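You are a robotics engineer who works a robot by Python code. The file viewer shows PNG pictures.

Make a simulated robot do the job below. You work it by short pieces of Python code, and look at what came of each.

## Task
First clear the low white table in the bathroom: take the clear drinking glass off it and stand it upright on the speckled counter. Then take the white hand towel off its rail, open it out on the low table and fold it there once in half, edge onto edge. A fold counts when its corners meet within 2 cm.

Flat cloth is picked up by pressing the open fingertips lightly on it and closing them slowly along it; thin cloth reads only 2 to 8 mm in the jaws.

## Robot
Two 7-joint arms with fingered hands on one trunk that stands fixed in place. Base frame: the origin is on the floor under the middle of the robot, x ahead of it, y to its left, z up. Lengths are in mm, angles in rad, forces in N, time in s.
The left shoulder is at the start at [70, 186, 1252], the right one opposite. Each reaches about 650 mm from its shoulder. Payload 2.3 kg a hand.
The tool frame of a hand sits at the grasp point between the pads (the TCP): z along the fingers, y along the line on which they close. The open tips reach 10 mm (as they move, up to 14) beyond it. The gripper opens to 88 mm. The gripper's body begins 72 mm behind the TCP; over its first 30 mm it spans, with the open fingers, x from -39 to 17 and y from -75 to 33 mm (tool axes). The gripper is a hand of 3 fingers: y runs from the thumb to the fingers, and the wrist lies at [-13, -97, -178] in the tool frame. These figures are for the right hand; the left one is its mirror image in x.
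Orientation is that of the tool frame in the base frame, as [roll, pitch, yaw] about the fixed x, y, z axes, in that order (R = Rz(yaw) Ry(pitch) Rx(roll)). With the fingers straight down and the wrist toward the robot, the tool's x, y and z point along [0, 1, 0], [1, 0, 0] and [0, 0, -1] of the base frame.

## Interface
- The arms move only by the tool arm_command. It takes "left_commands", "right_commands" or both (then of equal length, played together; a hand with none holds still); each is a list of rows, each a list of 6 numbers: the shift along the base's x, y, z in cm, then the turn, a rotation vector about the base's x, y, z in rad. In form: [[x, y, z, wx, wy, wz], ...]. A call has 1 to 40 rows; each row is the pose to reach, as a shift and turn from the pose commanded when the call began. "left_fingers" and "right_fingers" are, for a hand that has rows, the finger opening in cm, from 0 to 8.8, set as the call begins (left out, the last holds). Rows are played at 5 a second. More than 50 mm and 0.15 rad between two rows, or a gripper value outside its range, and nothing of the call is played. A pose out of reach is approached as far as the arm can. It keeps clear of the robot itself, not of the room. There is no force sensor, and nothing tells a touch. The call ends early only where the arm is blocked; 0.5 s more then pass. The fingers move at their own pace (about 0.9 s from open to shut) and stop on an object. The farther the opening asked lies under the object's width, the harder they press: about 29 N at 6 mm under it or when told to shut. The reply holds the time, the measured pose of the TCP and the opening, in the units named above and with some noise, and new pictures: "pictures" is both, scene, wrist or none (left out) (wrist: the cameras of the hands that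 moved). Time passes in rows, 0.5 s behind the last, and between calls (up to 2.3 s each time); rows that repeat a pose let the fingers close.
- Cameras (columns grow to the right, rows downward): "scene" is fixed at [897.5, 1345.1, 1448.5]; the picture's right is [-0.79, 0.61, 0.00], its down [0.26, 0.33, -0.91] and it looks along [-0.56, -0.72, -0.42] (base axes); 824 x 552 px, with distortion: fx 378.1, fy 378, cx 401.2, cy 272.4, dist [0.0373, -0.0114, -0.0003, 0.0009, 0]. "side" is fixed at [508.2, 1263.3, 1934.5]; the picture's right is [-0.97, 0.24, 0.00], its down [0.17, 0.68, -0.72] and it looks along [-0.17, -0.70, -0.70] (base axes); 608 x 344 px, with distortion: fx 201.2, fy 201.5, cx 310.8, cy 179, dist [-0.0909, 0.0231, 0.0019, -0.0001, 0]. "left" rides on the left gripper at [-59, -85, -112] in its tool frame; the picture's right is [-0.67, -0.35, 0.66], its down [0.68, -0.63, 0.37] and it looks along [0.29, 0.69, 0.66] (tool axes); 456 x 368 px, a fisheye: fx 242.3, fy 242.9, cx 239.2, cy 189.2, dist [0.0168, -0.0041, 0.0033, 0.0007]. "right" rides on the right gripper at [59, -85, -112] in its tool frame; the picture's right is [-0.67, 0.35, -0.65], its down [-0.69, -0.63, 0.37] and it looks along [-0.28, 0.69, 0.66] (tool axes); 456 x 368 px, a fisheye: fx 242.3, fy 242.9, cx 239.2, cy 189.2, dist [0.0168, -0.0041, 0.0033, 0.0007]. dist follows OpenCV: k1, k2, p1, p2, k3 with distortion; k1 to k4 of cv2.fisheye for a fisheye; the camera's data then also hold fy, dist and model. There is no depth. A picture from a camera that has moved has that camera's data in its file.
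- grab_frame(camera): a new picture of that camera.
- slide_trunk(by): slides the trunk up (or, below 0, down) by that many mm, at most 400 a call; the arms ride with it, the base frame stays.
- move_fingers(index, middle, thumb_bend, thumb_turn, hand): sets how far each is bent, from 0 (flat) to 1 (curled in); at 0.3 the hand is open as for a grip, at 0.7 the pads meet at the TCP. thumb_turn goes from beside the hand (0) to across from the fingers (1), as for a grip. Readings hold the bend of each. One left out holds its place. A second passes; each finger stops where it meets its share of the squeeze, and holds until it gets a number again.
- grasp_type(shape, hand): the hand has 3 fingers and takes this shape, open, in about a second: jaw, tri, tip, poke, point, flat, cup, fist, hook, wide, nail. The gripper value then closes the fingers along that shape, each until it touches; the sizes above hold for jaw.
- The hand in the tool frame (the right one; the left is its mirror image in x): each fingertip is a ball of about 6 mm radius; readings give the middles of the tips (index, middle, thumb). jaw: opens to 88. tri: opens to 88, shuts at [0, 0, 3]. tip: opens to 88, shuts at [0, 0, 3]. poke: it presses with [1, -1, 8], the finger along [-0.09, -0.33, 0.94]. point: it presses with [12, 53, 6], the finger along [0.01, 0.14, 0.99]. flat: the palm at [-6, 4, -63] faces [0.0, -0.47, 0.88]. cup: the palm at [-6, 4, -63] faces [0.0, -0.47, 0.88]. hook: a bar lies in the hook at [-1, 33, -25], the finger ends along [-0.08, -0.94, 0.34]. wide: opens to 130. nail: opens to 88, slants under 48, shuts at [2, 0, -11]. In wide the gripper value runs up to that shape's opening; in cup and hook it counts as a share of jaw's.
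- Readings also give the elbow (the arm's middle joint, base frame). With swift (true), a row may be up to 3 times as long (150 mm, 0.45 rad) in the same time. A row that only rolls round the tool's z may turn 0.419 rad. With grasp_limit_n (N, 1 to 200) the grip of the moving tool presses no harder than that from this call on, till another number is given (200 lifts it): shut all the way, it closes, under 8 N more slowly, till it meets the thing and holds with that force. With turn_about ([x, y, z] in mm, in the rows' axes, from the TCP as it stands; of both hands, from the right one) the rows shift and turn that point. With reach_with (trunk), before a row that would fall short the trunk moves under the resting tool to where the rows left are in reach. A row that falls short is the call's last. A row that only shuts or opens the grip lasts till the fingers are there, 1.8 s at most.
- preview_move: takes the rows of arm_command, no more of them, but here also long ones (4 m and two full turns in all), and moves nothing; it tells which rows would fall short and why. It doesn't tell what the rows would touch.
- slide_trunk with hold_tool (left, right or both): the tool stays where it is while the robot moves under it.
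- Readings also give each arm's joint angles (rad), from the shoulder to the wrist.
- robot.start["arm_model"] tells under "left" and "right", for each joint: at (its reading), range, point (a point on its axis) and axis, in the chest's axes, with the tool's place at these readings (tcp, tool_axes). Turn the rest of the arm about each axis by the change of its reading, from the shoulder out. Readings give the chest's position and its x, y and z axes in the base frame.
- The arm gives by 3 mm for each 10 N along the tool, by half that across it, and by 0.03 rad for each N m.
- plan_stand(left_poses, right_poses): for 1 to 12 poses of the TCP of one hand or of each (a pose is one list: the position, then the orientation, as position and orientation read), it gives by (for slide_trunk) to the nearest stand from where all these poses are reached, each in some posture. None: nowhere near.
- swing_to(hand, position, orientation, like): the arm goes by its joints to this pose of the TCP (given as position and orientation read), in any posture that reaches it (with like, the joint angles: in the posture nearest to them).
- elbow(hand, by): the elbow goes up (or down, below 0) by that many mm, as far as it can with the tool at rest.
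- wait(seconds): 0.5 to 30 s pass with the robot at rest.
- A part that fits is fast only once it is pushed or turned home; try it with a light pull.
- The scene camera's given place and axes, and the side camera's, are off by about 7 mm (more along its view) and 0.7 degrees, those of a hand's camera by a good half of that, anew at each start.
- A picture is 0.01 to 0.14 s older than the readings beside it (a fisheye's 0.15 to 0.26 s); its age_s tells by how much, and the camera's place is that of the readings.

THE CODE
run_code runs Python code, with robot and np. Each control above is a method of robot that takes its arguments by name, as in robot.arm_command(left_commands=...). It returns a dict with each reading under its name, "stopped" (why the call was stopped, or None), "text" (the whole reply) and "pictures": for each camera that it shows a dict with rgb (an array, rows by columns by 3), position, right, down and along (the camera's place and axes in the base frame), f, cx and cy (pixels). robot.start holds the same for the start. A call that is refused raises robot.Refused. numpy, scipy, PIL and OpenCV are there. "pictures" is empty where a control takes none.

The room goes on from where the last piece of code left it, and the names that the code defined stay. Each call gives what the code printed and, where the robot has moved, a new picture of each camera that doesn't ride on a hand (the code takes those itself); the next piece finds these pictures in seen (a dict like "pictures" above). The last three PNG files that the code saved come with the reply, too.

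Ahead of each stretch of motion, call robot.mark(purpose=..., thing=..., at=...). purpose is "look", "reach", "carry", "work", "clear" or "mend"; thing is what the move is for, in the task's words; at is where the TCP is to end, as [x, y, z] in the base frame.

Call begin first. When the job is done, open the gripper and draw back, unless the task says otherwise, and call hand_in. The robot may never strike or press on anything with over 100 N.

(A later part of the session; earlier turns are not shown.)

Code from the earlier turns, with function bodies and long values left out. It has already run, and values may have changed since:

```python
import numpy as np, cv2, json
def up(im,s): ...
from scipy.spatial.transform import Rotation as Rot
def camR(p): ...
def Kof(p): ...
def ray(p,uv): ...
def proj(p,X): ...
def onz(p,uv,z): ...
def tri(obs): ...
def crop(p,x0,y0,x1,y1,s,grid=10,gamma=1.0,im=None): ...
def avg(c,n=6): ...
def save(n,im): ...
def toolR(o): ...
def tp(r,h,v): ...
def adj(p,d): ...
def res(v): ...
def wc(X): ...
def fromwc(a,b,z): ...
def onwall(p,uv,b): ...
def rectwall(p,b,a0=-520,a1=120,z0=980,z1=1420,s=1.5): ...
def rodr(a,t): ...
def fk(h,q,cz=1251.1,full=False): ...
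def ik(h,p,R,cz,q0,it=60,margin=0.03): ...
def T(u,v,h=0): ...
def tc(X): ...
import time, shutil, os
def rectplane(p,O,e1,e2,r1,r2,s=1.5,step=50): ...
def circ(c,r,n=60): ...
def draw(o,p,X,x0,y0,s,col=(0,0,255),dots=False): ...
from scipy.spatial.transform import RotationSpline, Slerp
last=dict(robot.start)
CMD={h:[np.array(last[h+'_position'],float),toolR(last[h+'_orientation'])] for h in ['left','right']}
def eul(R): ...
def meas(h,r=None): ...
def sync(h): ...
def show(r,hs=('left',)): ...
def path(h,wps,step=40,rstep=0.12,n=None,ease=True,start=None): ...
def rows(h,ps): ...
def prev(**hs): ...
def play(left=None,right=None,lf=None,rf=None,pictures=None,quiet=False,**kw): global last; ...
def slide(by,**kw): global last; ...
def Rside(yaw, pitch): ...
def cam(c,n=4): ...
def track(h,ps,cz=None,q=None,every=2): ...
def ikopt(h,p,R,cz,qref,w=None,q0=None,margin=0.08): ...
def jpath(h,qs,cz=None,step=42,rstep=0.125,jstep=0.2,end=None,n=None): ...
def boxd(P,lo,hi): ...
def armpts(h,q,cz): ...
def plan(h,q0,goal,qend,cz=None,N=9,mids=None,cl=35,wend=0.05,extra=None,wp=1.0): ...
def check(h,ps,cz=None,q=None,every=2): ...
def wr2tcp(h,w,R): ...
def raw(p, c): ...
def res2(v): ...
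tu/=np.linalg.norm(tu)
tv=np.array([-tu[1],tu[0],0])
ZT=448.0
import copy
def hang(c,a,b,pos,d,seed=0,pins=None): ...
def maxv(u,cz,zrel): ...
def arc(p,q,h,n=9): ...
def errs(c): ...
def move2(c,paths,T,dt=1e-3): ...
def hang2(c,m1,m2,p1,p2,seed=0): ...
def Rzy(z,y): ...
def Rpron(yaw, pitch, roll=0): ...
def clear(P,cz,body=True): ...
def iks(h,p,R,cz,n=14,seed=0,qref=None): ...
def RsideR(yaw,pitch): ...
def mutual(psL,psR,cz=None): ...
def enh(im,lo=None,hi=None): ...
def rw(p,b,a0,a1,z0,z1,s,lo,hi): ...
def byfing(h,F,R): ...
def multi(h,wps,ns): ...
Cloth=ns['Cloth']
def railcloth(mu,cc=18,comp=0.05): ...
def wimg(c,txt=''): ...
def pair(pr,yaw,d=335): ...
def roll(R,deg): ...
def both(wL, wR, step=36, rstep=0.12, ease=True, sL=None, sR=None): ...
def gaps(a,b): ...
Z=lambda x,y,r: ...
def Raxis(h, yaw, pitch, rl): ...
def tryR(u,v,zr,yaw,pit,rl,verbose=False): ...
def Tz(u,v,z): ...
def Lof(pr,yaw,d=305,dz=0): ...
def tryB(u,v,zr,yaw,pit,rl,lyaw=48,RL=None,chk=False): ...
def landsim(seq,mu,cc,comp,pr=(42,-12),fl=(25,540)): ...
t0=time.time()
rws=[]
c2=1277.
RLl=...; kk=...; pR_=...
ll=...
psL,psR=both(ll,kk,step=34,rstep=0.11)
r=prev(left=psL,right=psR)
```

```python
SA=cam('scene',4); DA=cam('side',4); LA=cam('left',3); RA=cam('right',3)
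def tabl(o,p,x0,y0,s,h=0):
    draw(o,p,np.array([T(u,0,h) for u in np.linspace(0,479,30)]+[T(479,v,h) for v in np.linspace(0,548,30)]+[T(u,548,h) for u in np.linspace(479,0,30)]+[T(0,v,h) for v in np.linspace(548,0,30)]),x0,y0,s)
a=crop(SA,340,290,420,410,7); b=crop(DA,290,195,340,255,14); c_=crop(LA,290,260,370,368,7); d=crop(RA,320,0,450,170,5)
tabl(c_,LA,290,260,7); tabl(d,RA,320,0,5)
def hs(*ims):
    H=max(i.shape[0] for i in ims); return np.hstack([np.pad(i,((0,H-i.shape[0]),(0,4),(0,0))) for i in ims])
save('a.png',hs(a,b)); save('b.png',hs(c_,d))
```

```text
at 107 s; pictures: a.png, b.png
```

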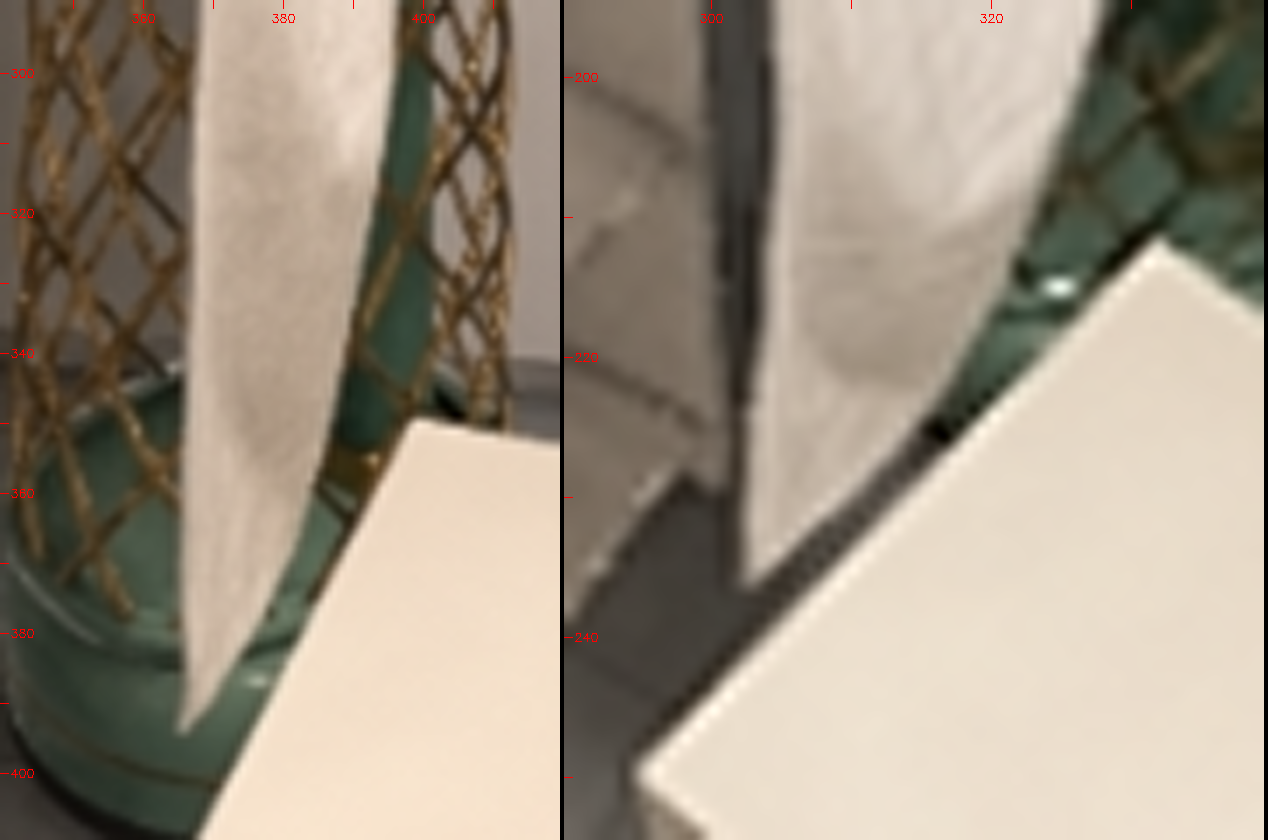

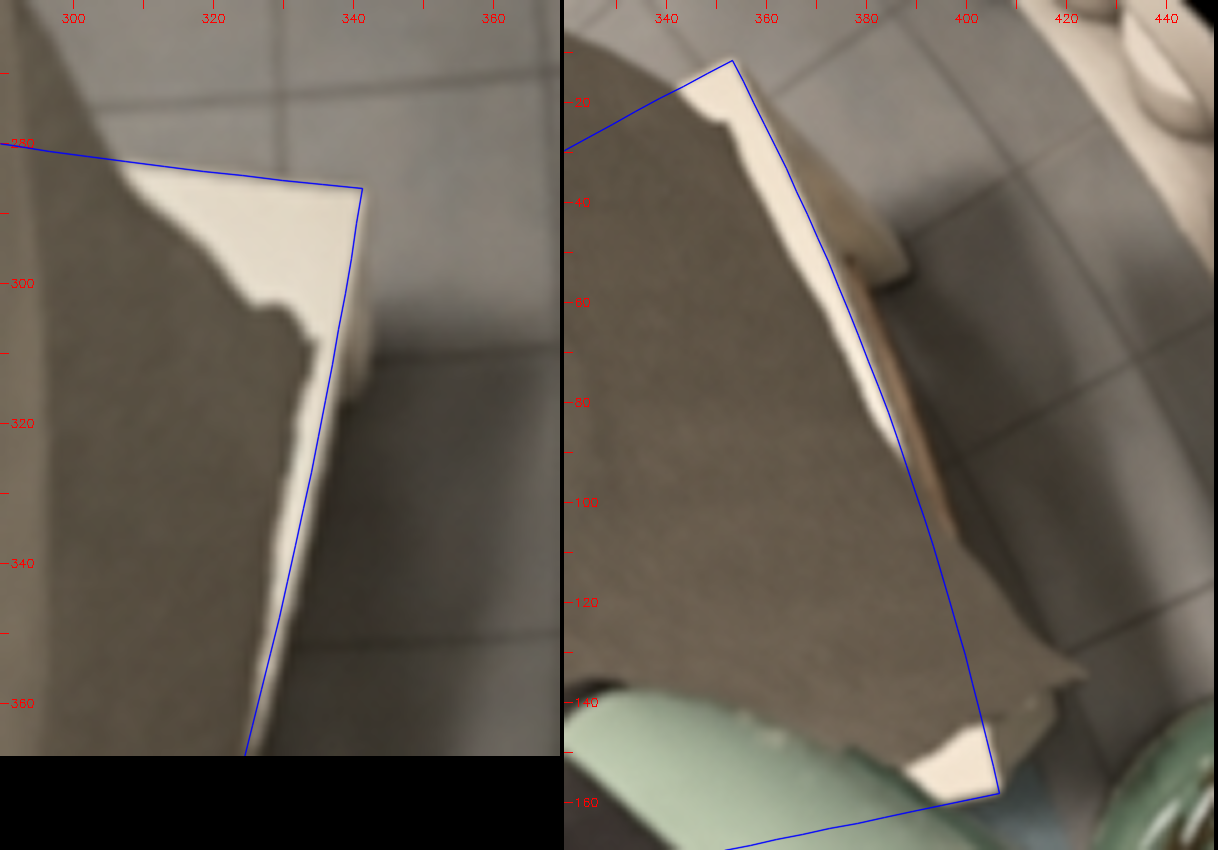

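```python
X,e=tri([(SA,(365.3,394.5)),(DA,(302.6,236.3)),(LA,(335,308)),(RA,(352.3,24))]); print('NR',tc(X),e)
print('NL',tc(onz(RA,(424,135),X[2])),proj(SA,onz(RA,(424,135),X[2])),'mid',tc(onz(RA,(385,88),X[2])),tc(onz(RA,(400,110),X[2])),tc(onz(RA,(370,55),X[2])))
print(tc(meas('left')[0]),tc(meas('right')[0]))
```

```text
NR [394.2   4.2  94.2] [array([-0.1, -0.6]), array([-0.6,  0.2]), array([-0.6,  0. ]), array([0.1, 1. ])]
NL [ 57.9 -76.3  94.2] [377.3 335.6] mid [197.9 -12.1  94.2] [132.8 -32.2  94.2] [294.4  -6.3  94.2]
[352.3  26.4 669. ] [ 54.7  -7.8 670. ]
at 107 s; pictures: none, as the robot has not moved
```

```python
def rec(p,ur=(-90,570),vr=(-130,620),h=0,s=1.2,lo=None,hi=None):
    o=rectplane(p,T(0,0,h),tu,tv,ur,vr,s)
    if lo is not None: o=enh(o,lo,hi)
    return o
def look(n=4,hands=('left','right'),s=1.2):
    P={c:cam(c,n) for c in ('scene','side')+tuple(hands)}
    save('a.png',hs(crop(P['scene'],320,150,560,500,3),crop(P['side'],275,130,400,310,5.8)))
    if hands: save('b.png',hs(*[crop(P[h],0,0,456,368,2) for h in hands]))
    return P
robot.mark(purpose='work',thing='white hand towel',at=[float(x) for x in T(245,215,40)])
slide(-135); sync('left'); sync('right')
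def fan(a0,a1,R1,d=298,step=30):
    pr=CMD['right'][0]; sl=Slerp([0,1],Rot.from_matrix([CMD['left'][1],R1]))
    return path('left',[(Lof(pr,a0+(a1-a0)*t,d),sl(t).as_matrix()) for t in (.25,.5,.75,1)],step=step)
ps=fan(41,64,Rside(0,72)); r=prev(left=ps)
if 'every row' in r['text']: play(left=ps)
PB=look()
```

```text
left p [334.2 488.3 983.3] err [-0.6 -0.7  1.3] rot err 0.005 w 0.1 q [1.77, 1.881, 1.445, 1.997, -2.227, -1.265, 1.616] elbow [20.8, 411.7, 1131.1]
right p [109.6 291.6 982.9] err [-0.3 -1.9  0.9] rot err 0.005 w 0.0 q [1.262, -0.363, 1.307, 1.555, -1.634, -0.281, 2.316] elbow [262.2, -83.1, 1074.8]
t 108.9 chest [3.4, 5.5, 1143.1] stopped None
every row is in reach
left fingertips at the last pose, as now bent (base frame): [[249.0, 564.0, 981.0], [234.0, 557.0, 977.0], [243.0, 557.0, 981.0]]
left p [241.8 560.2 983.1] err [1.6 0.8 0.2] rot err 0.003 w 0.1 q [1.765, 2.122, 1.515, 1.918, -2.224, -1.307, 1.51] elbow [-26.6, 393.9, 1121.5]
t 111.2 chest [2.4, 4.7, 1143.4] stopped None
at 113 s; pictures: scene, side, a.png, b.png
```

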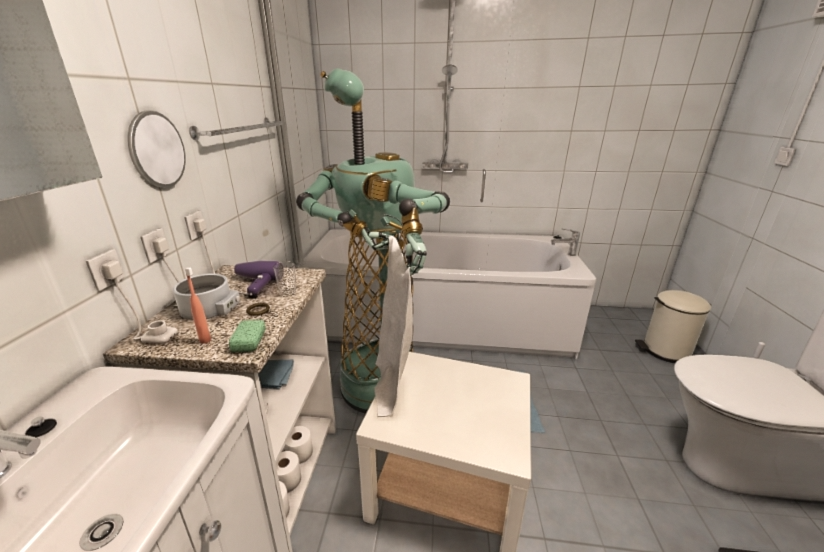

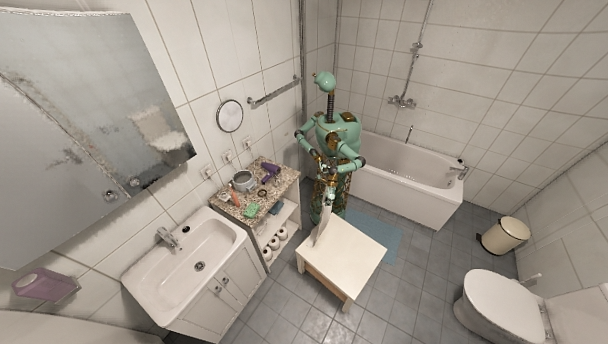

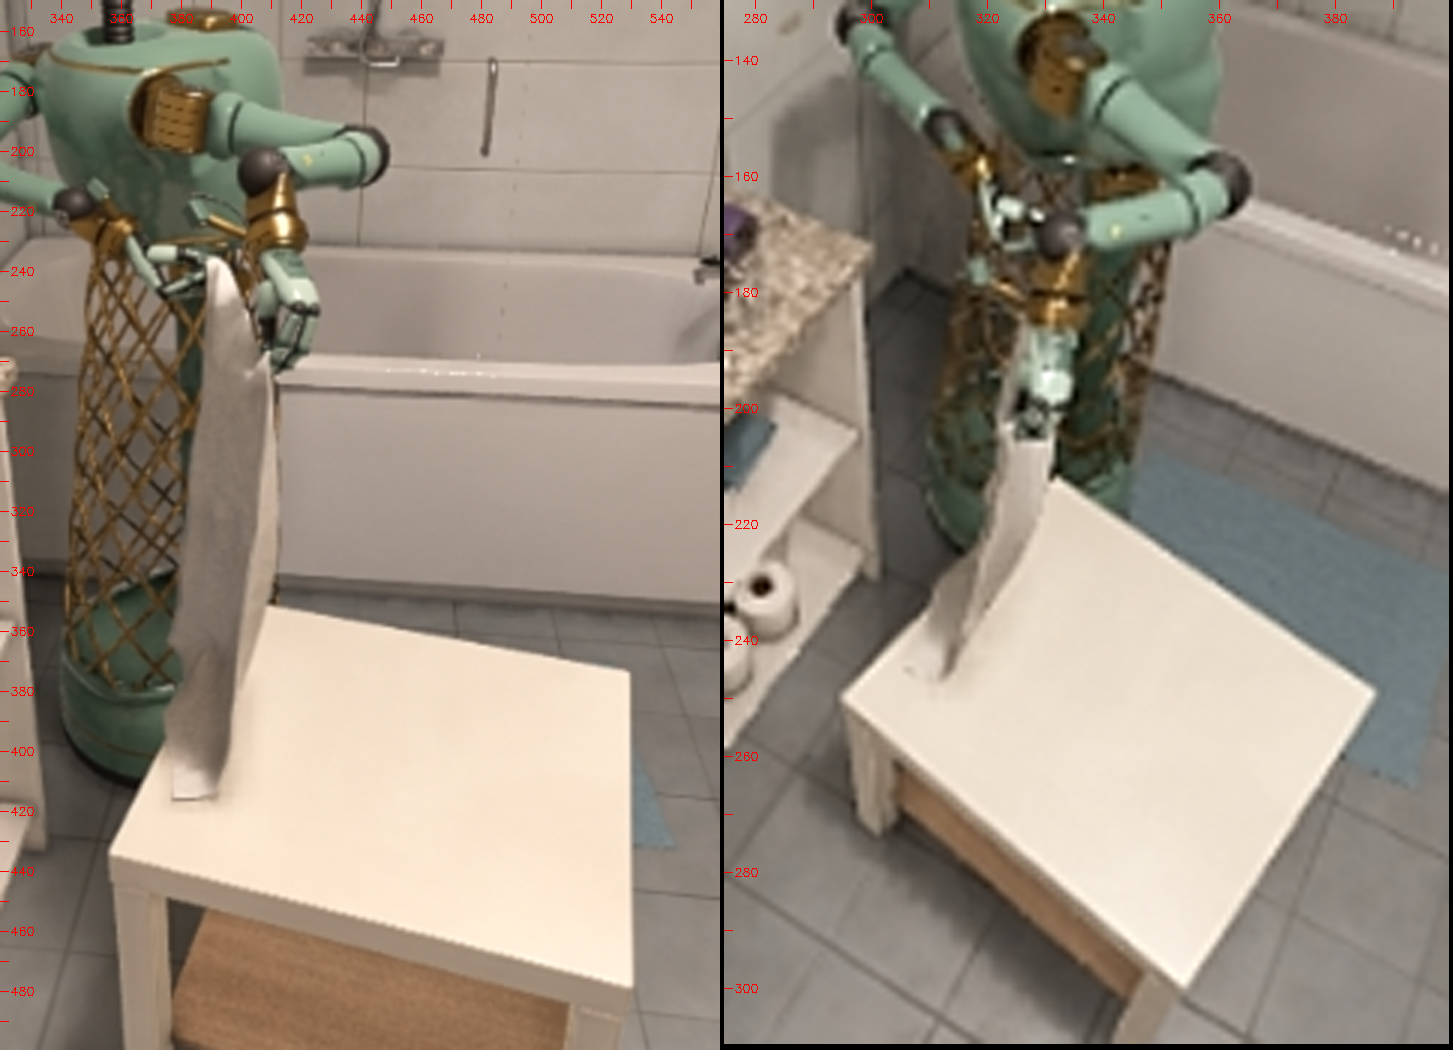

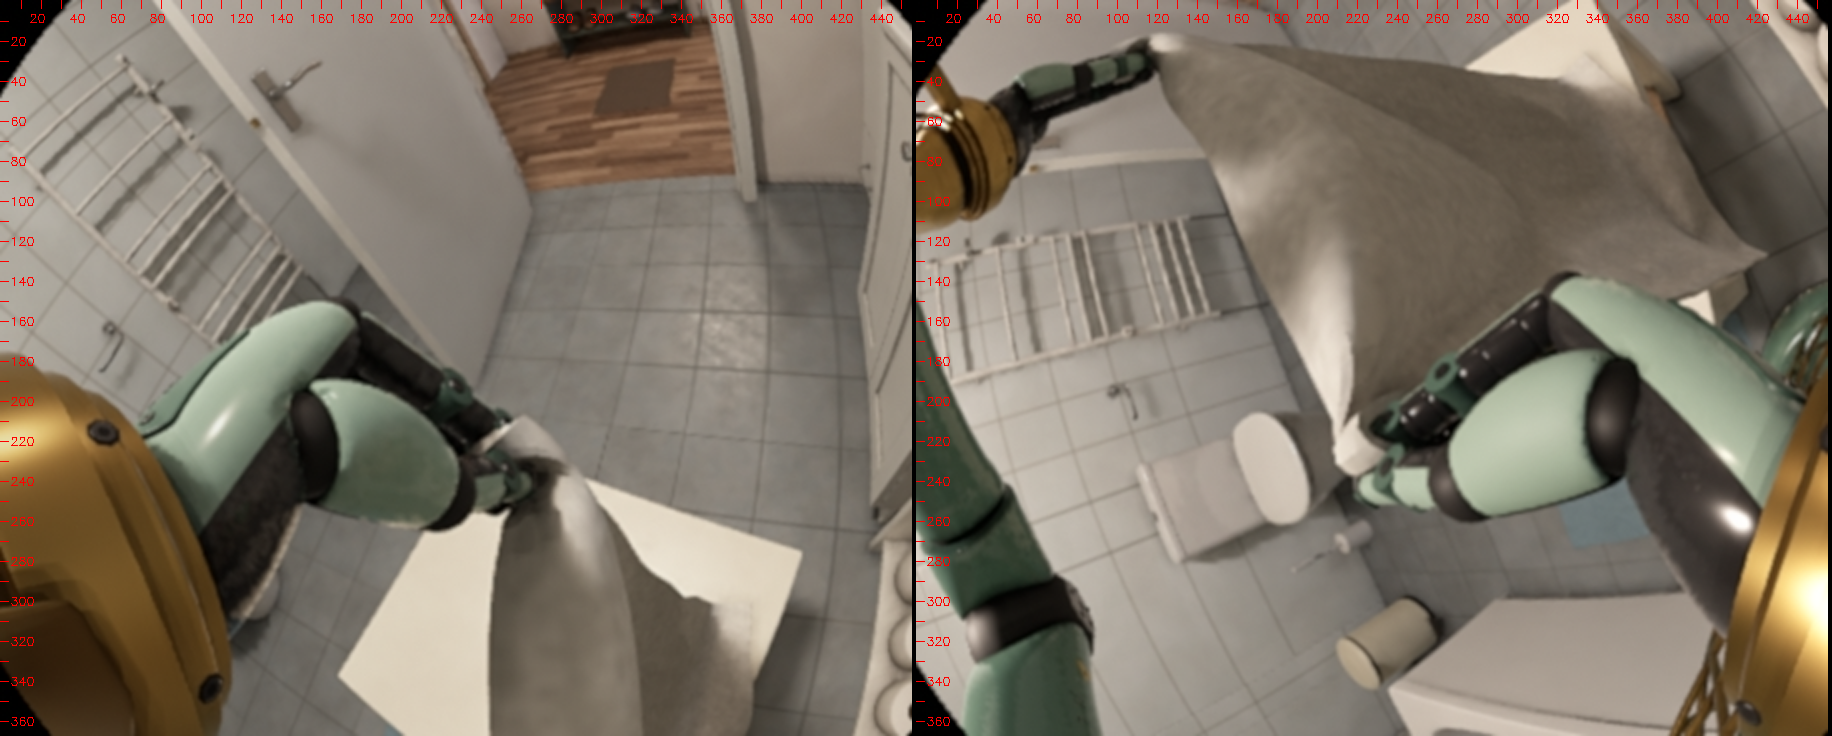

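```python
print('NR',tc(onz(PB['scene'],(376.5,416),ZT+3)))
slide(-130); sync('left'); sync('right')
ps=fan(64,84,Rside(12,72)); r=prev(left=ps)
if 'every row' in r['text']: play(left=ps)
print(last['left_fingertips'],last['right_fingertips'])
PB=look()
```

```text
NR [391.3  40.9   3. ]
left p [243.  560.  853.1] err [2.8 0.6 0.2] rot err 0.004 w 0.1 q [1.758, 2.119, 1.531, 1.915, -2.217, -1.314, 1.503] elbow [-28.1, 394.9, 991.8]
right p [108.9 291.2 853.3] err [-0.7 -0.4  0.4] rot err 0.002 w 0.0 q [1.271, -0.365, 1.314, 1.559, -1.634, -0.284, 2.327] elbow [266.4, -85.7, 948.2]
t 115.0 chest [2.4, 3.7, 1011.3] stopped None
every row is in reach
left fingertips at the last pose, as now bent (base frame): [[146.0, 593.0, 851.0], [132.0, 583.0, 847.0], [141.0, 585.0, 851.0]]
left p [136.7 586.7 851.8] err [-3.3 -0.9 -1.5] rot err 0.005 w 0.1 q [1.738, 2.407, 1.59, 1.93, -2.211, -1.297, 1.433] elbow [-83.0, 355.8, 986.7]
t 117.8 chest [1.8, 4.7, 1010.1] stopped None
[[-6.9, 4.0, 3.6], [8.6, -2.5, 3.0], [-1.0, -3.0, 1.6]] [[4.9, -0.9, 2.2], [-9.4, -0.2, 4.0], [-0.7, -5.4, 3.4]]
at 119 s; pictures: scene, side, a.png, b.png
```

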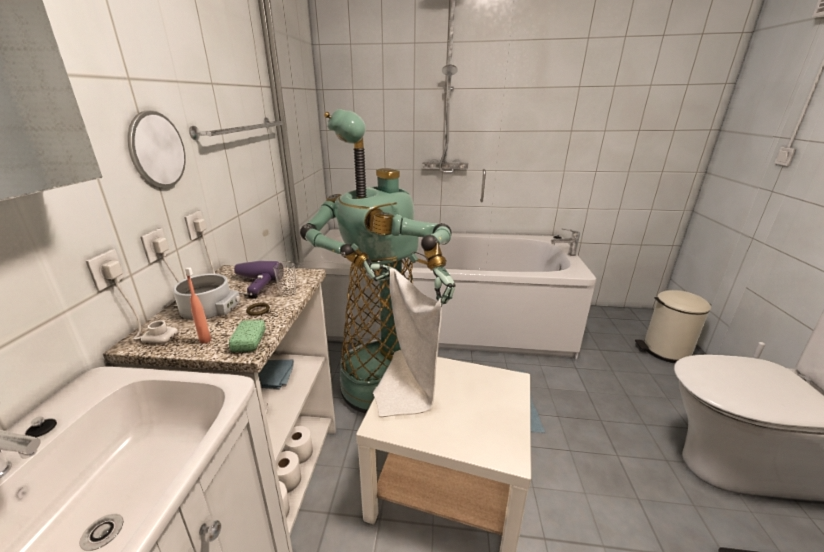

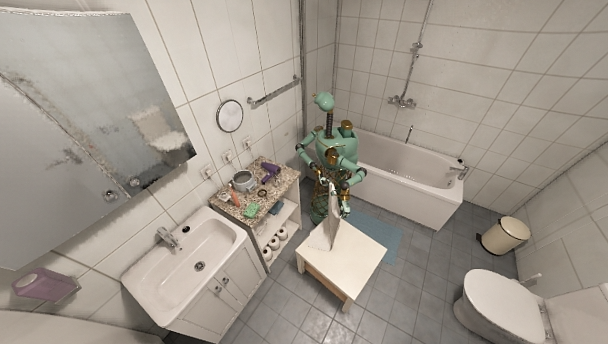

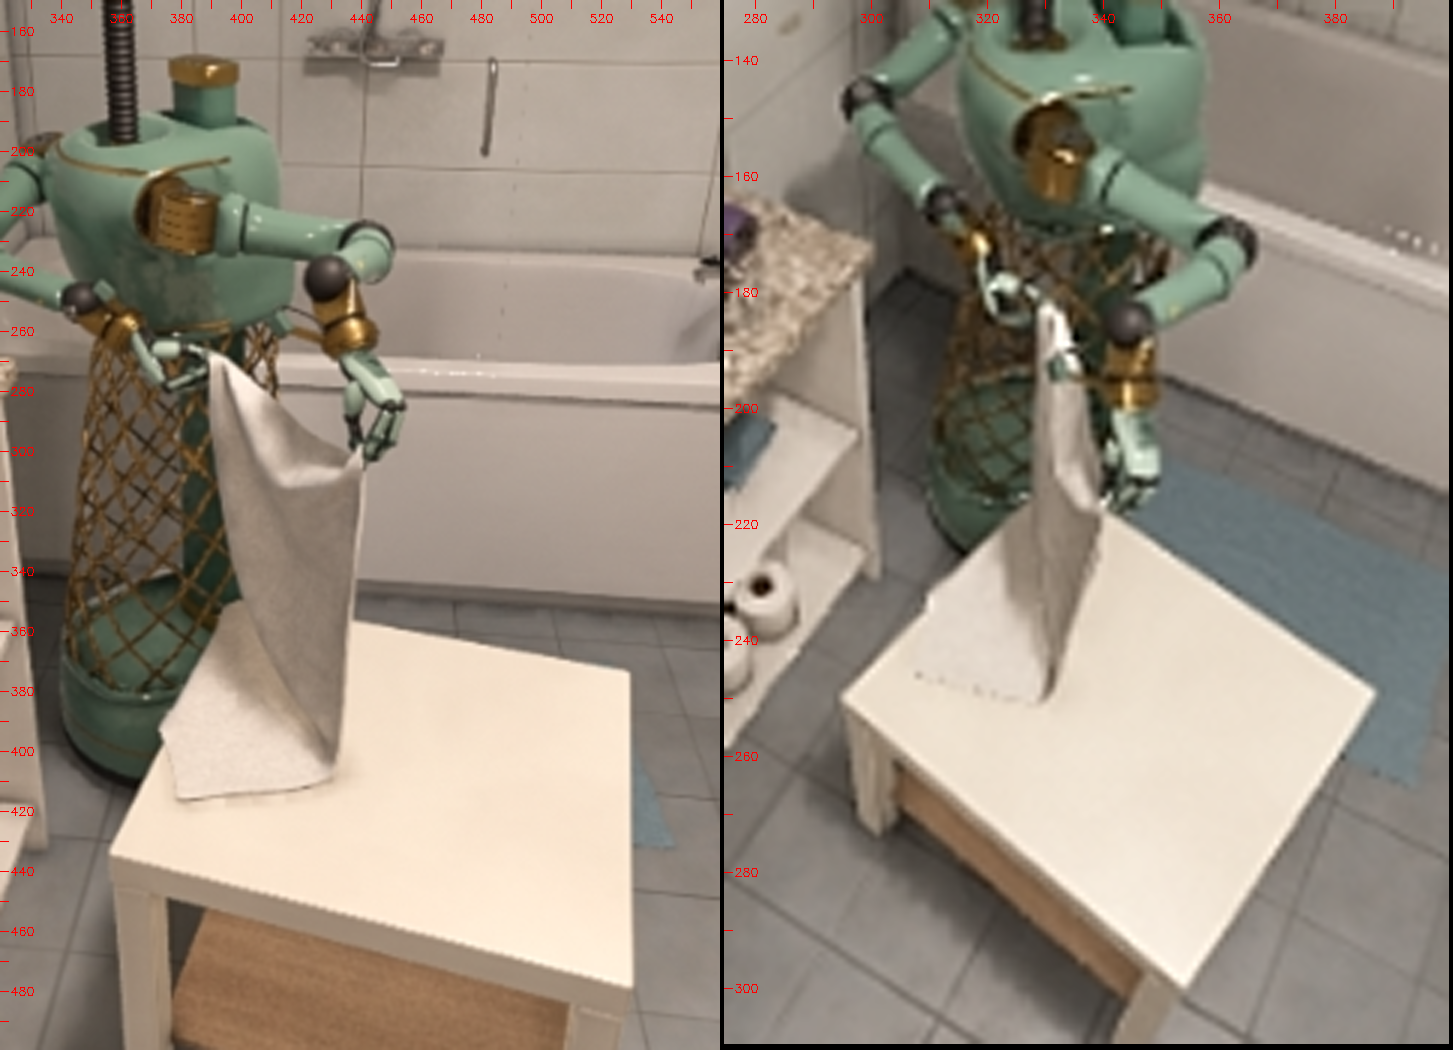

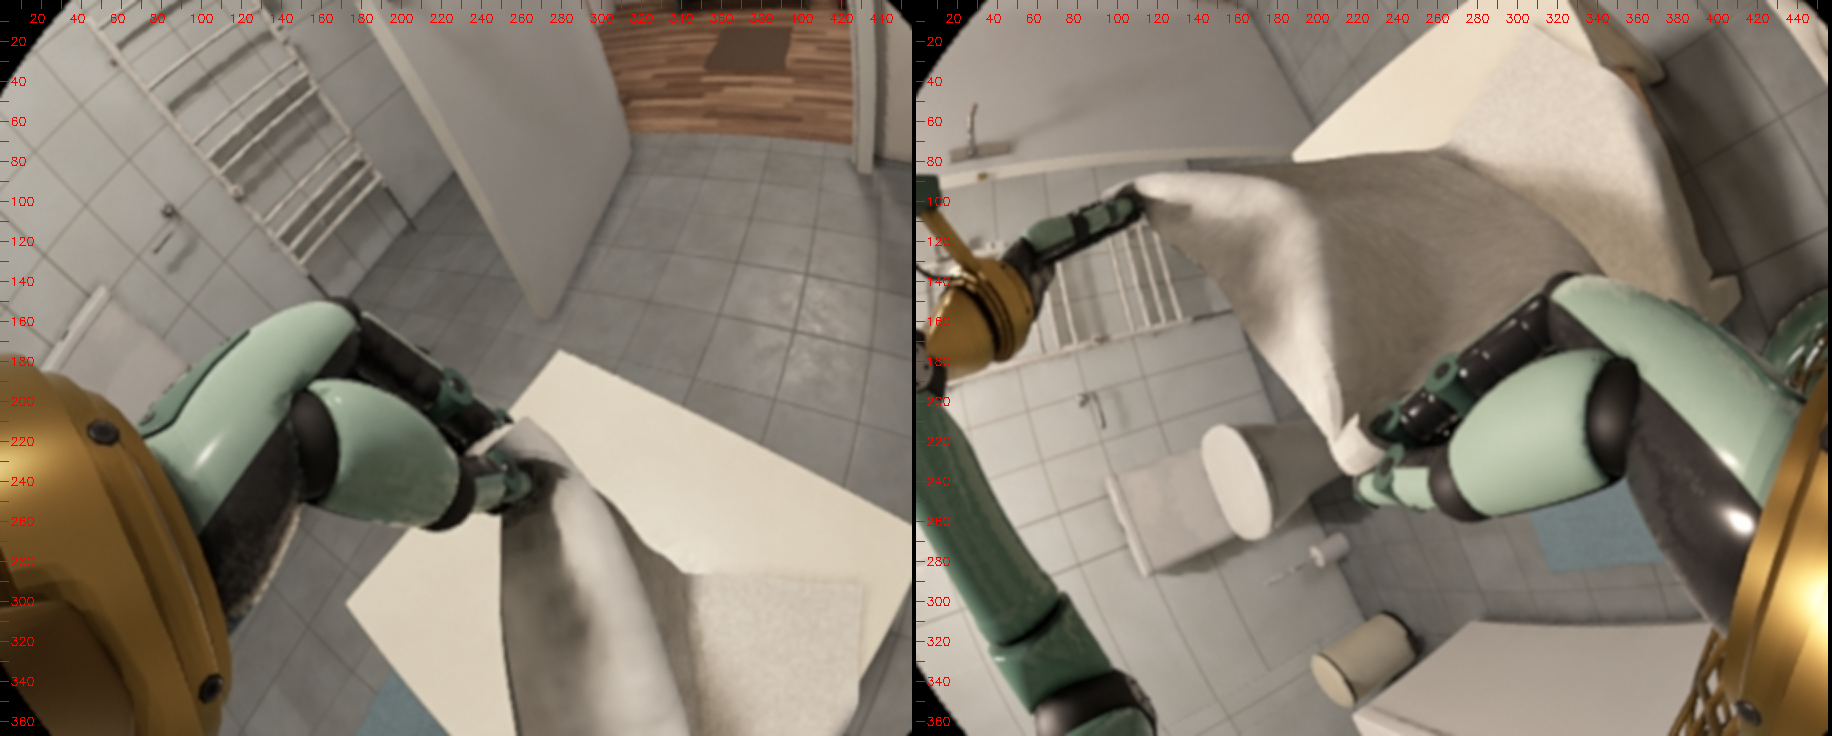

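```python
save('b.png',hs(rec(PB['scene'],s=0.9,lo=120,hi=255),rec(PB['left'],s=0.9,lo=100,hi=240),rec(PB['right'],s=0.9,lo=100,hi=250)))
def tosim(mu,cc,comp):
    c=Cloth(L=600,c=cc,comp=comp,mu=mu,mus=0.4); pr=(42,-20)
    def LR(ang,h): return [pr[0],pr[1],h],[pr[0]+335*np.cos(np.radians(ang)),pr[1]+335*np.sin(np.radians(ang)),h]
    hang2(c,(0,600),(350,600),*LR(3,690)); c.drag=3; a0,h0=3,690
    def go(seq,a0,h0):
        for a,h in seq:
            A=[LR(a0+(a-a0)*t,h0+(h-h0)*t) for t in np.linspace(0,1,5)[1:]]
            move2(c,[[x for x,y in A],[y for x,y in A]],max(0.5,abs(h-h0)/260,abs(a-a0)*6/250)); a0,h0=a,h
    go([(3,555),(29,555),(29,425),(49,425)],3,690); c.LR=LR
    return c
def go(c,seq,a0,h0):
    for a,h in seq:
        A=[c.LR(a0+(a-a0)*t,h0+(h-h0)*t) for t in np.linspace(0,1,5)[1:]]
        move2(c,[[x for x,y in A],[y for x,y in A]],max(0.5,abs(h-h0)/260,abs(a-a0)*6/250)); a0,h0=a,h
t0=time.time(); rws=[]; SIMS=[]
for mu,cc,comp in [(0.5,28,0.0),(0.5,32,0.15)]:
    c=tosim(mu,cc,comp); SIMS.append(copy.deepcopy(c)); k=c.corners(); ims=[c.img(txt='now')]
    go(c,[(49,70)],49,425); ims.append(c.img(txt='down')); c.grab(k[2]); c.run(0.4); ims.append(c.img(txt='rel'))
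    c.move([[50,200,120],[25,540,20]],speed=300); c.drop(0.3); ims.append(c.img(txt='FL'))
    rws.append(np.hstack(ims)); print(time.time()-t0)
save('a.png',np.vstack(rws))
```

```text
7.939983367919922
16.092944383621216
at 119 s; pictures: b.png, a.png
```

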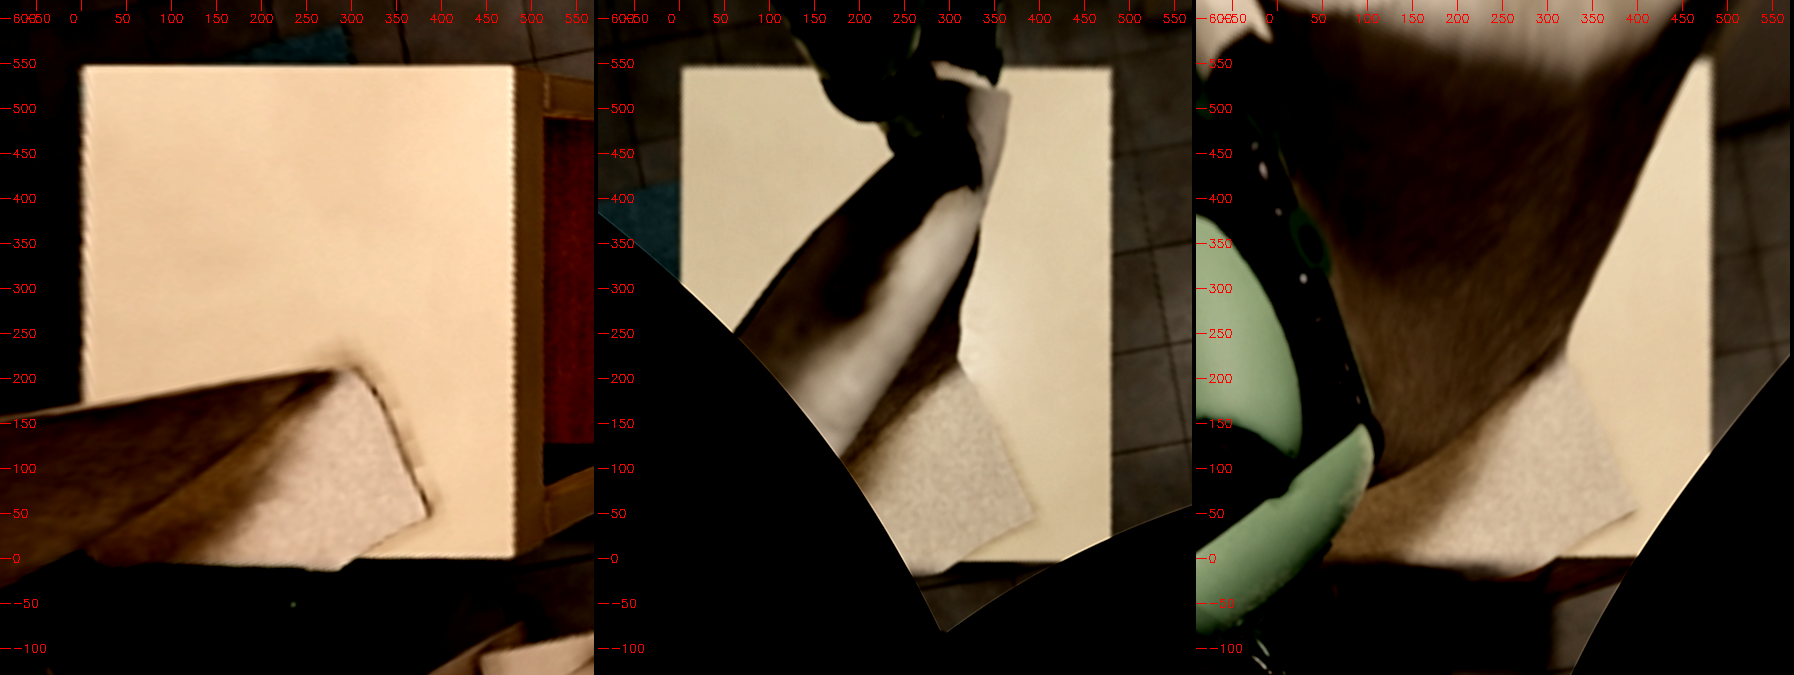

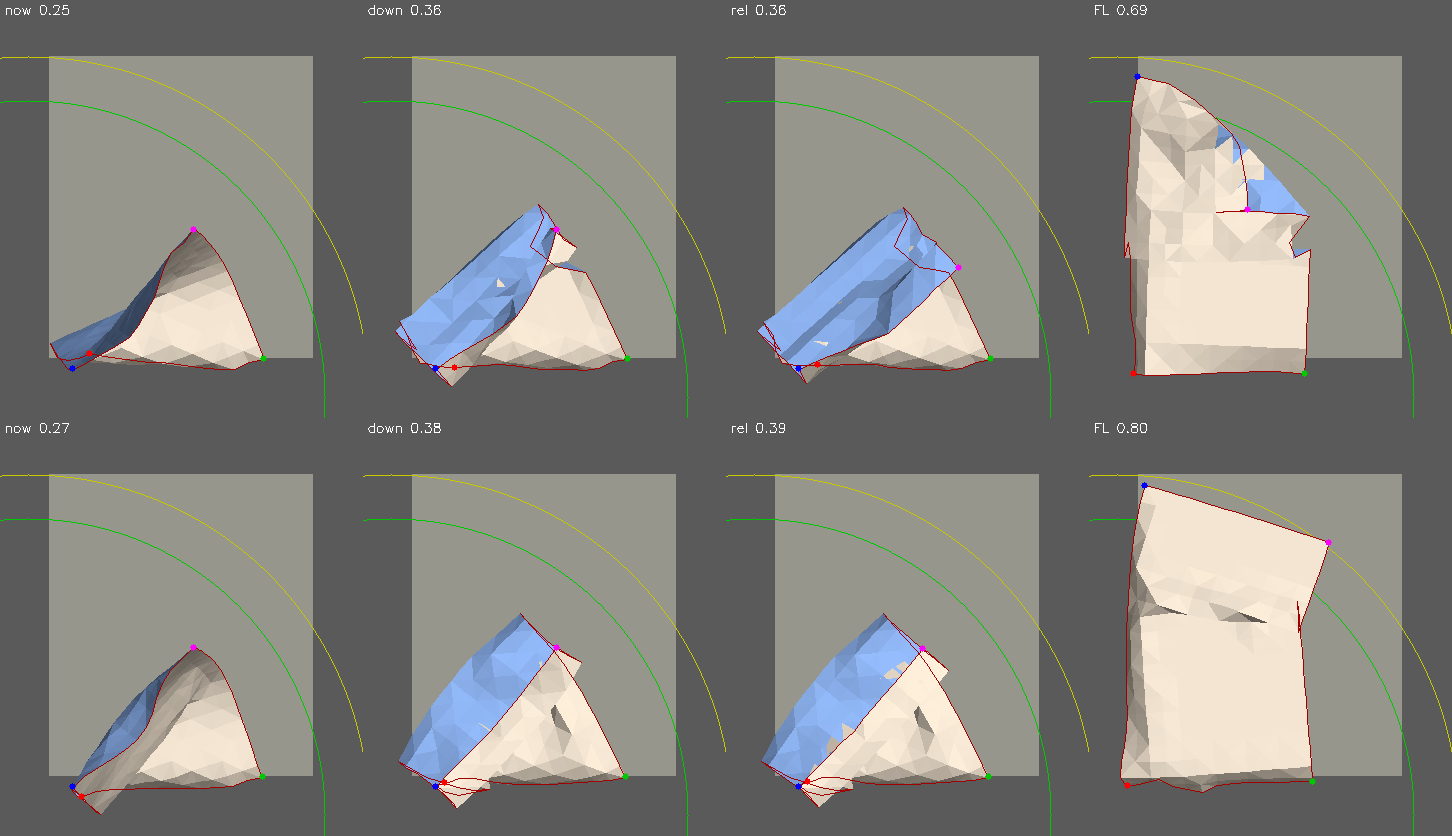

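```python
t0=time.time(); rws=[]
for c0 in SIMS:
    ims=[]; k=c0.corners()
    c=copy.deepcopy(c0); go(c,[(49,280),(25,280),(25,130),(42,130),(42,70)],49,425); c.grab(k[2]); c.run(0.4); ims.append(c.img(txt='Z rel'))
    c.move([[30,200,70],[25,540,20]],speed=300); c.drop(0.3); ims.append(c.img(txt='FL'))
    c=copy.deepcopy(c0); go(c,[(49,130)],49,425); c.grab(k[3]); c.move([[290,320,110],[325,455,25]],speed=250); c.drop(0.3); ims.append(c.img(txt='C FR'))
    c.grab(k[2]); c.move([c.x[k[2]]+[-30,100,60],[25,540,20]],speed=300); c.drop(0.3); ims.append(c.img(txt='C FL'))
    rws.append(np.hstack(ims)); print(time.time()-t0)
save('a.png',np.vstack(rws))
```

```text
11.733369588851929
25.067751169204712
at 119 s; pictures: a.png
```

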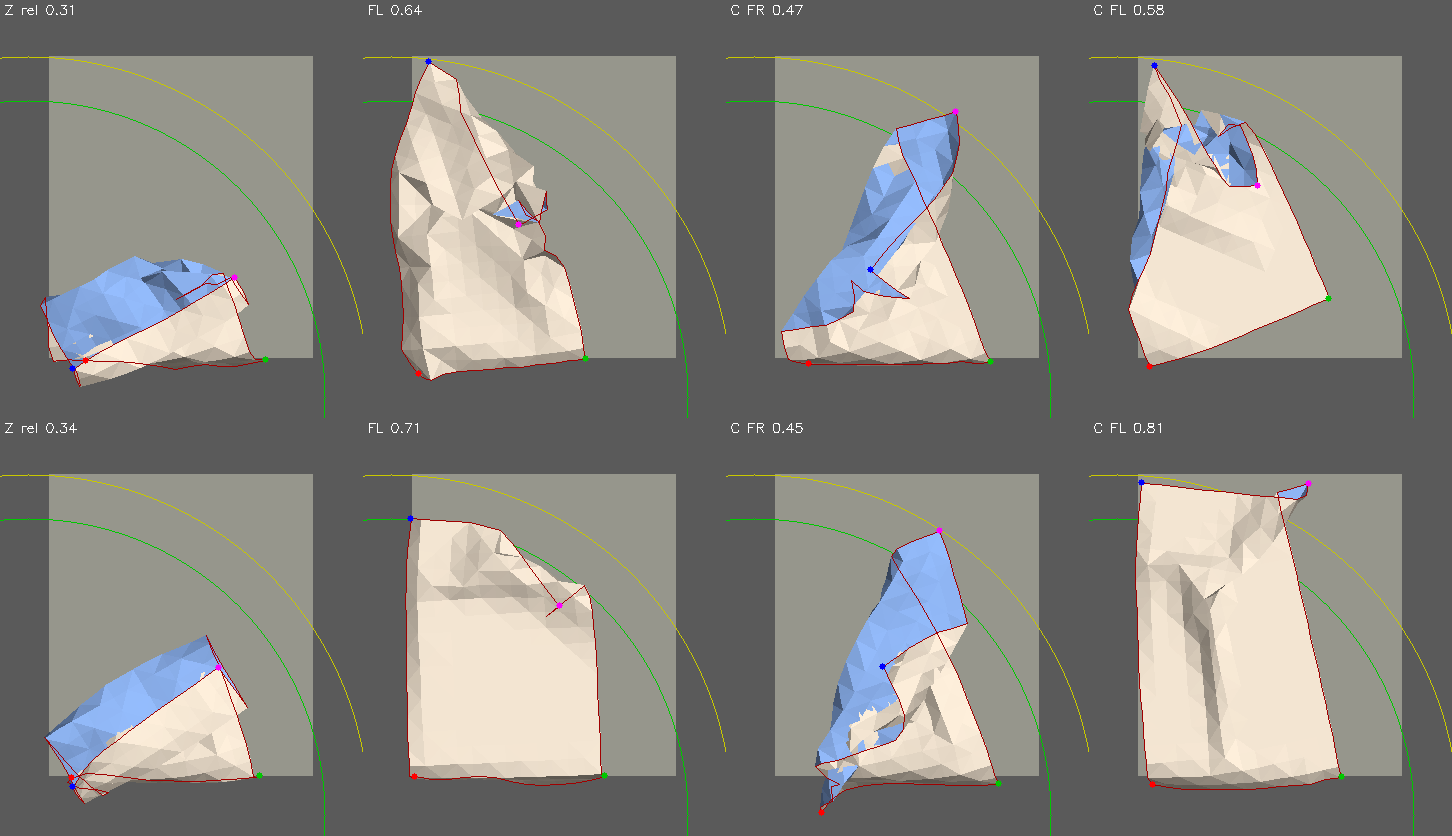

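```python
def covered(c,i):
    x=c.x; out=[]
    for j in [i]+[n for n in range(len(x)) if 0<np.linalg.norm(c.m[n]-c.m[i])<45]:
        t=c.tr; a=x[t[:,0]];e1=x[t[:,1]]-a;e2=x[t[:,2]]-a;p=x[j]-a; det=e1[:,0]*e2[:,1]-e1[:,1]*e2[:,0]+1e-9
        b1=(p[:,0]*e2[:,1]-p[:,1]*e2[:,0])/det;b2=(e1[:,0]*p[:,1]-e1[:,1]*p[:,0])/det
        ins=(b1>=0)&(b2>=0)&(b1+b2<=1)&(np.linalg.norm(c.tcm-c.m[j],axis=1)>50); z=a[:,2]+b1*e1[:,2]+b2*e2[:,2]
        out.append(((ins&(z>x[j,2])).sum(),(ins&(z<x[j,2])).sum()))
    return np.mean(out,0).round(1).tolist()
def variant(c0,name):
    c=copy.deepcopy(c0); k=c.corners(); via=[[20,200,60]]
    if name=='V1': go(c,[(49,80),(75,60)],49,425)
    if name=='V2': go(c,[(49,300),(25,300),(25,80),(65,60)],49,425)
    if name=='V4': via=[[30,200,380],[20,420,170]]
    if name=='V6': go(c,[(49,300),(70,300),(70,70)],49,425)
    if name=='V7': go(c,[(49,150)],49,425); move2(c,[[[110,-25,130],[150,-40,120]],[[260,260,100],[290,260,50]]],1.0); via=[[60,150,100]]
    c.grab(k[2]); c.run(0.5); a=c.img(txt=name,sc=0.45)
    c.move(via+[[20,540,20]],speed=330); c.drop(0.3); b=c.img(txt=str(covered(c,k[3])),sc=0.45)
    return c,np.vstack([a,b])
t0=time.time()
cols=[np.vstack([variant(c0,n)[1] for c0 in SIMS]) for n in ['V1','V2','V4','V6','V7']]; print(time.time()-t0)
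save('a.png',np.hstack(cols))
```

```text
56.98110747337341
at 119 s; pictures: a.png
```

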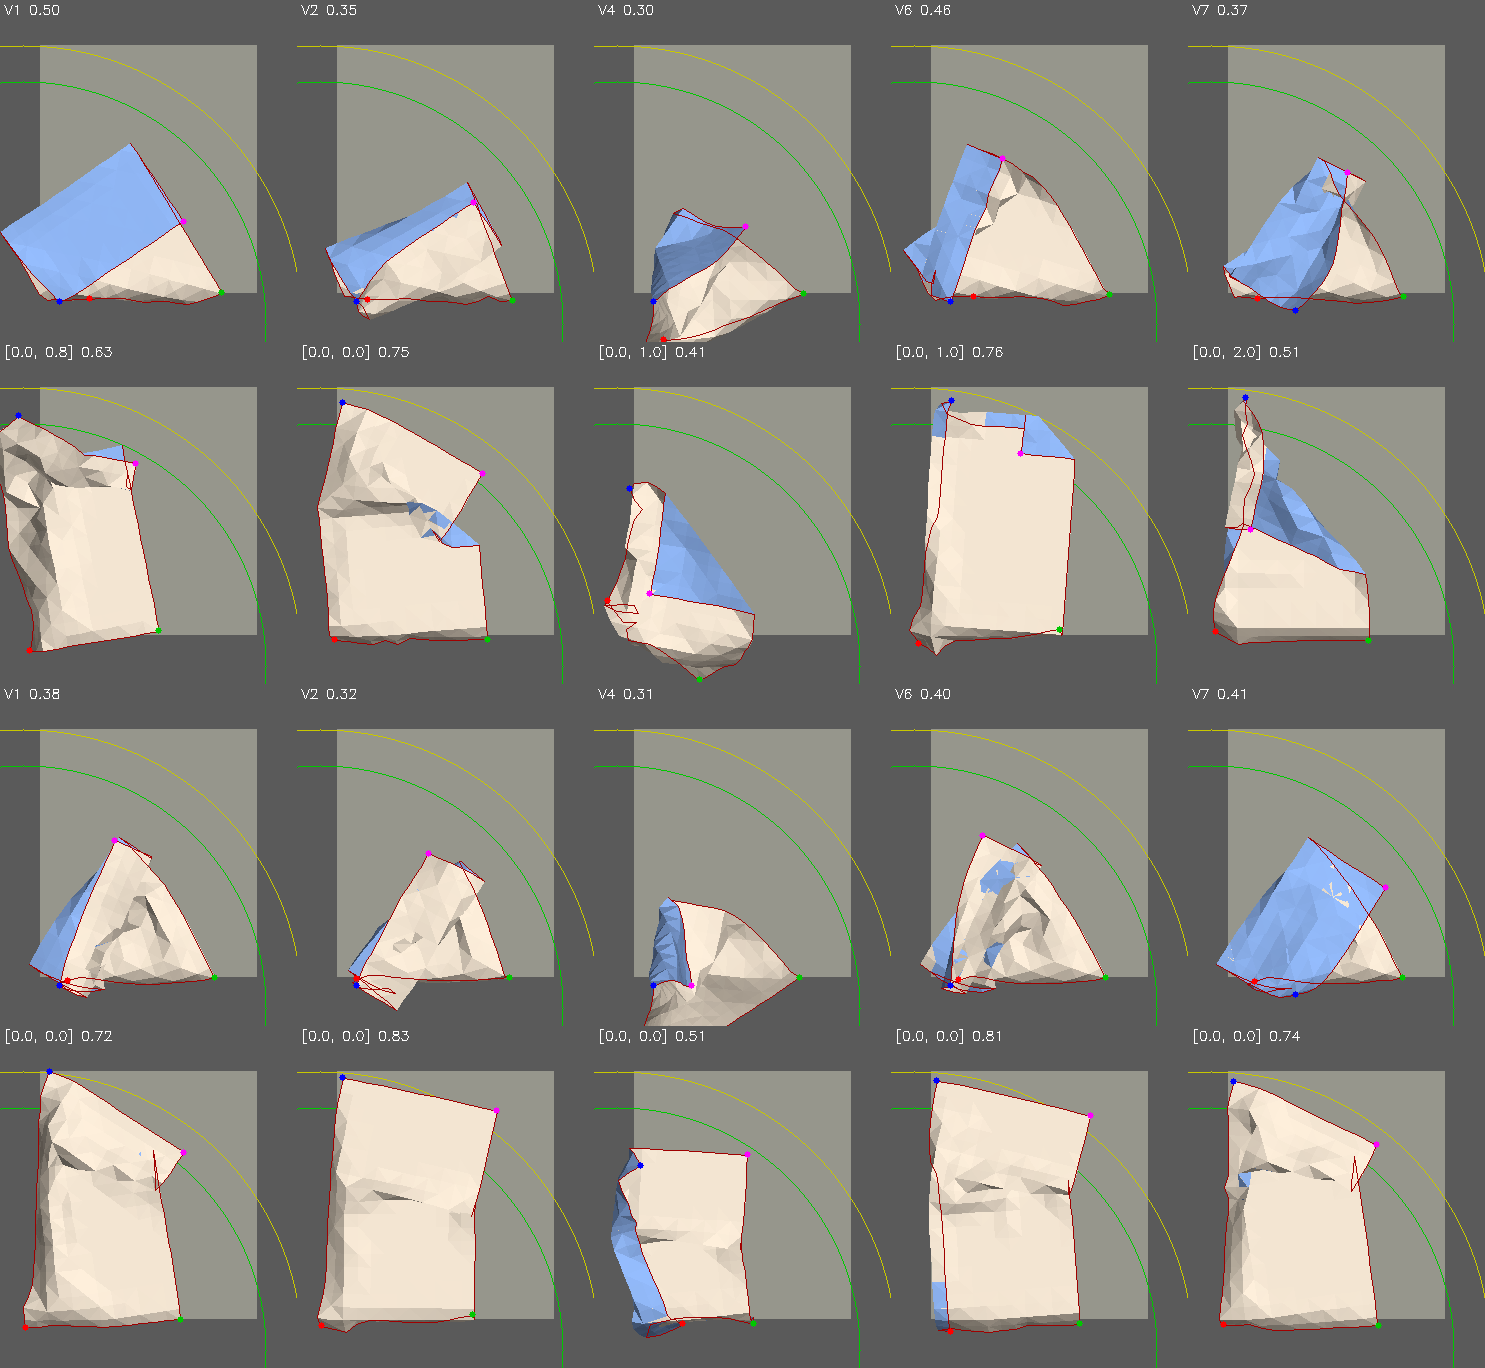

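```python
robot.mark(purpose='work',thing='white hand towel',at=[float(x) for x in T(170,265,45)])
sync('left'); sync('right')
for a1,R1 in [(101,Rside(30,70)),(101,Rside(20,65)),(98,Rside(25,70))]:
    ps=fan(84.5,a1,R1); r=prev(left=ps); check('left',ps,every=9)
    if 'every row' in r['text']: break
if 'every row' in r['text']:
    slide(-120); sync('left'); sync('right'); ps=fan(84.5,a1,R1); play(left=ps)
    PB=look()
```

```text
every row is in reach
left fingertips at the last pose, as now bent (base frame): [[59.0, 592.0, 852.0], [49.0, 579.0, 848.0], [57.0, 583.0, 852.0]]
1 [125. 588. 853.] [1.74, 2.43, 1.59, 1.91, -2.22, -1.3, 1.44] e 0 0.00 elb [-85. 353. 984.] clear 183 (8)
5 [ 52. 583. 853.] [2.68, 2.54, 1.71, 1.98, -2.83, -1.87, 0.87] e 1 0.00 elb [-10. 335. 854.] clear 155 (8)
min clear 155
left p [138.2 586.3 733.3] err [ 1.5 -0.4  1.5] rot err 0.002 w 0.1 q [1.759, 2.409, 1.578, 1.93, -2.224, -1.302, 1.428] elbow [-84.6, 355.9, 860.5]
right p [109.5 291.3 732.9] err [ 0.6  0.6 -0.2] rot err 0.000 w 0.0 q [1.255, -0.361, 1.312, 1.548, -1.618, -0.288, 2.295] elbow [266.6, -84.3, 824.1]
t 121.1 chest [1.6, 3.2, 894.2] stopped None
left p [ 53.1 584.9 731.4] err [ 0.5  1.1 -1.5] rot err 0.009 w 0.1 q [2.594, 2.559, 1.714, 1.995, -2.754, -1.84, 0.951] elbow [-26.7, 331.1, 742.8]
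t 123.0 chest [1.2, 3.6, 891.7] stopped None
at 124 s; pictures: scene, side, a.png, b.png
```

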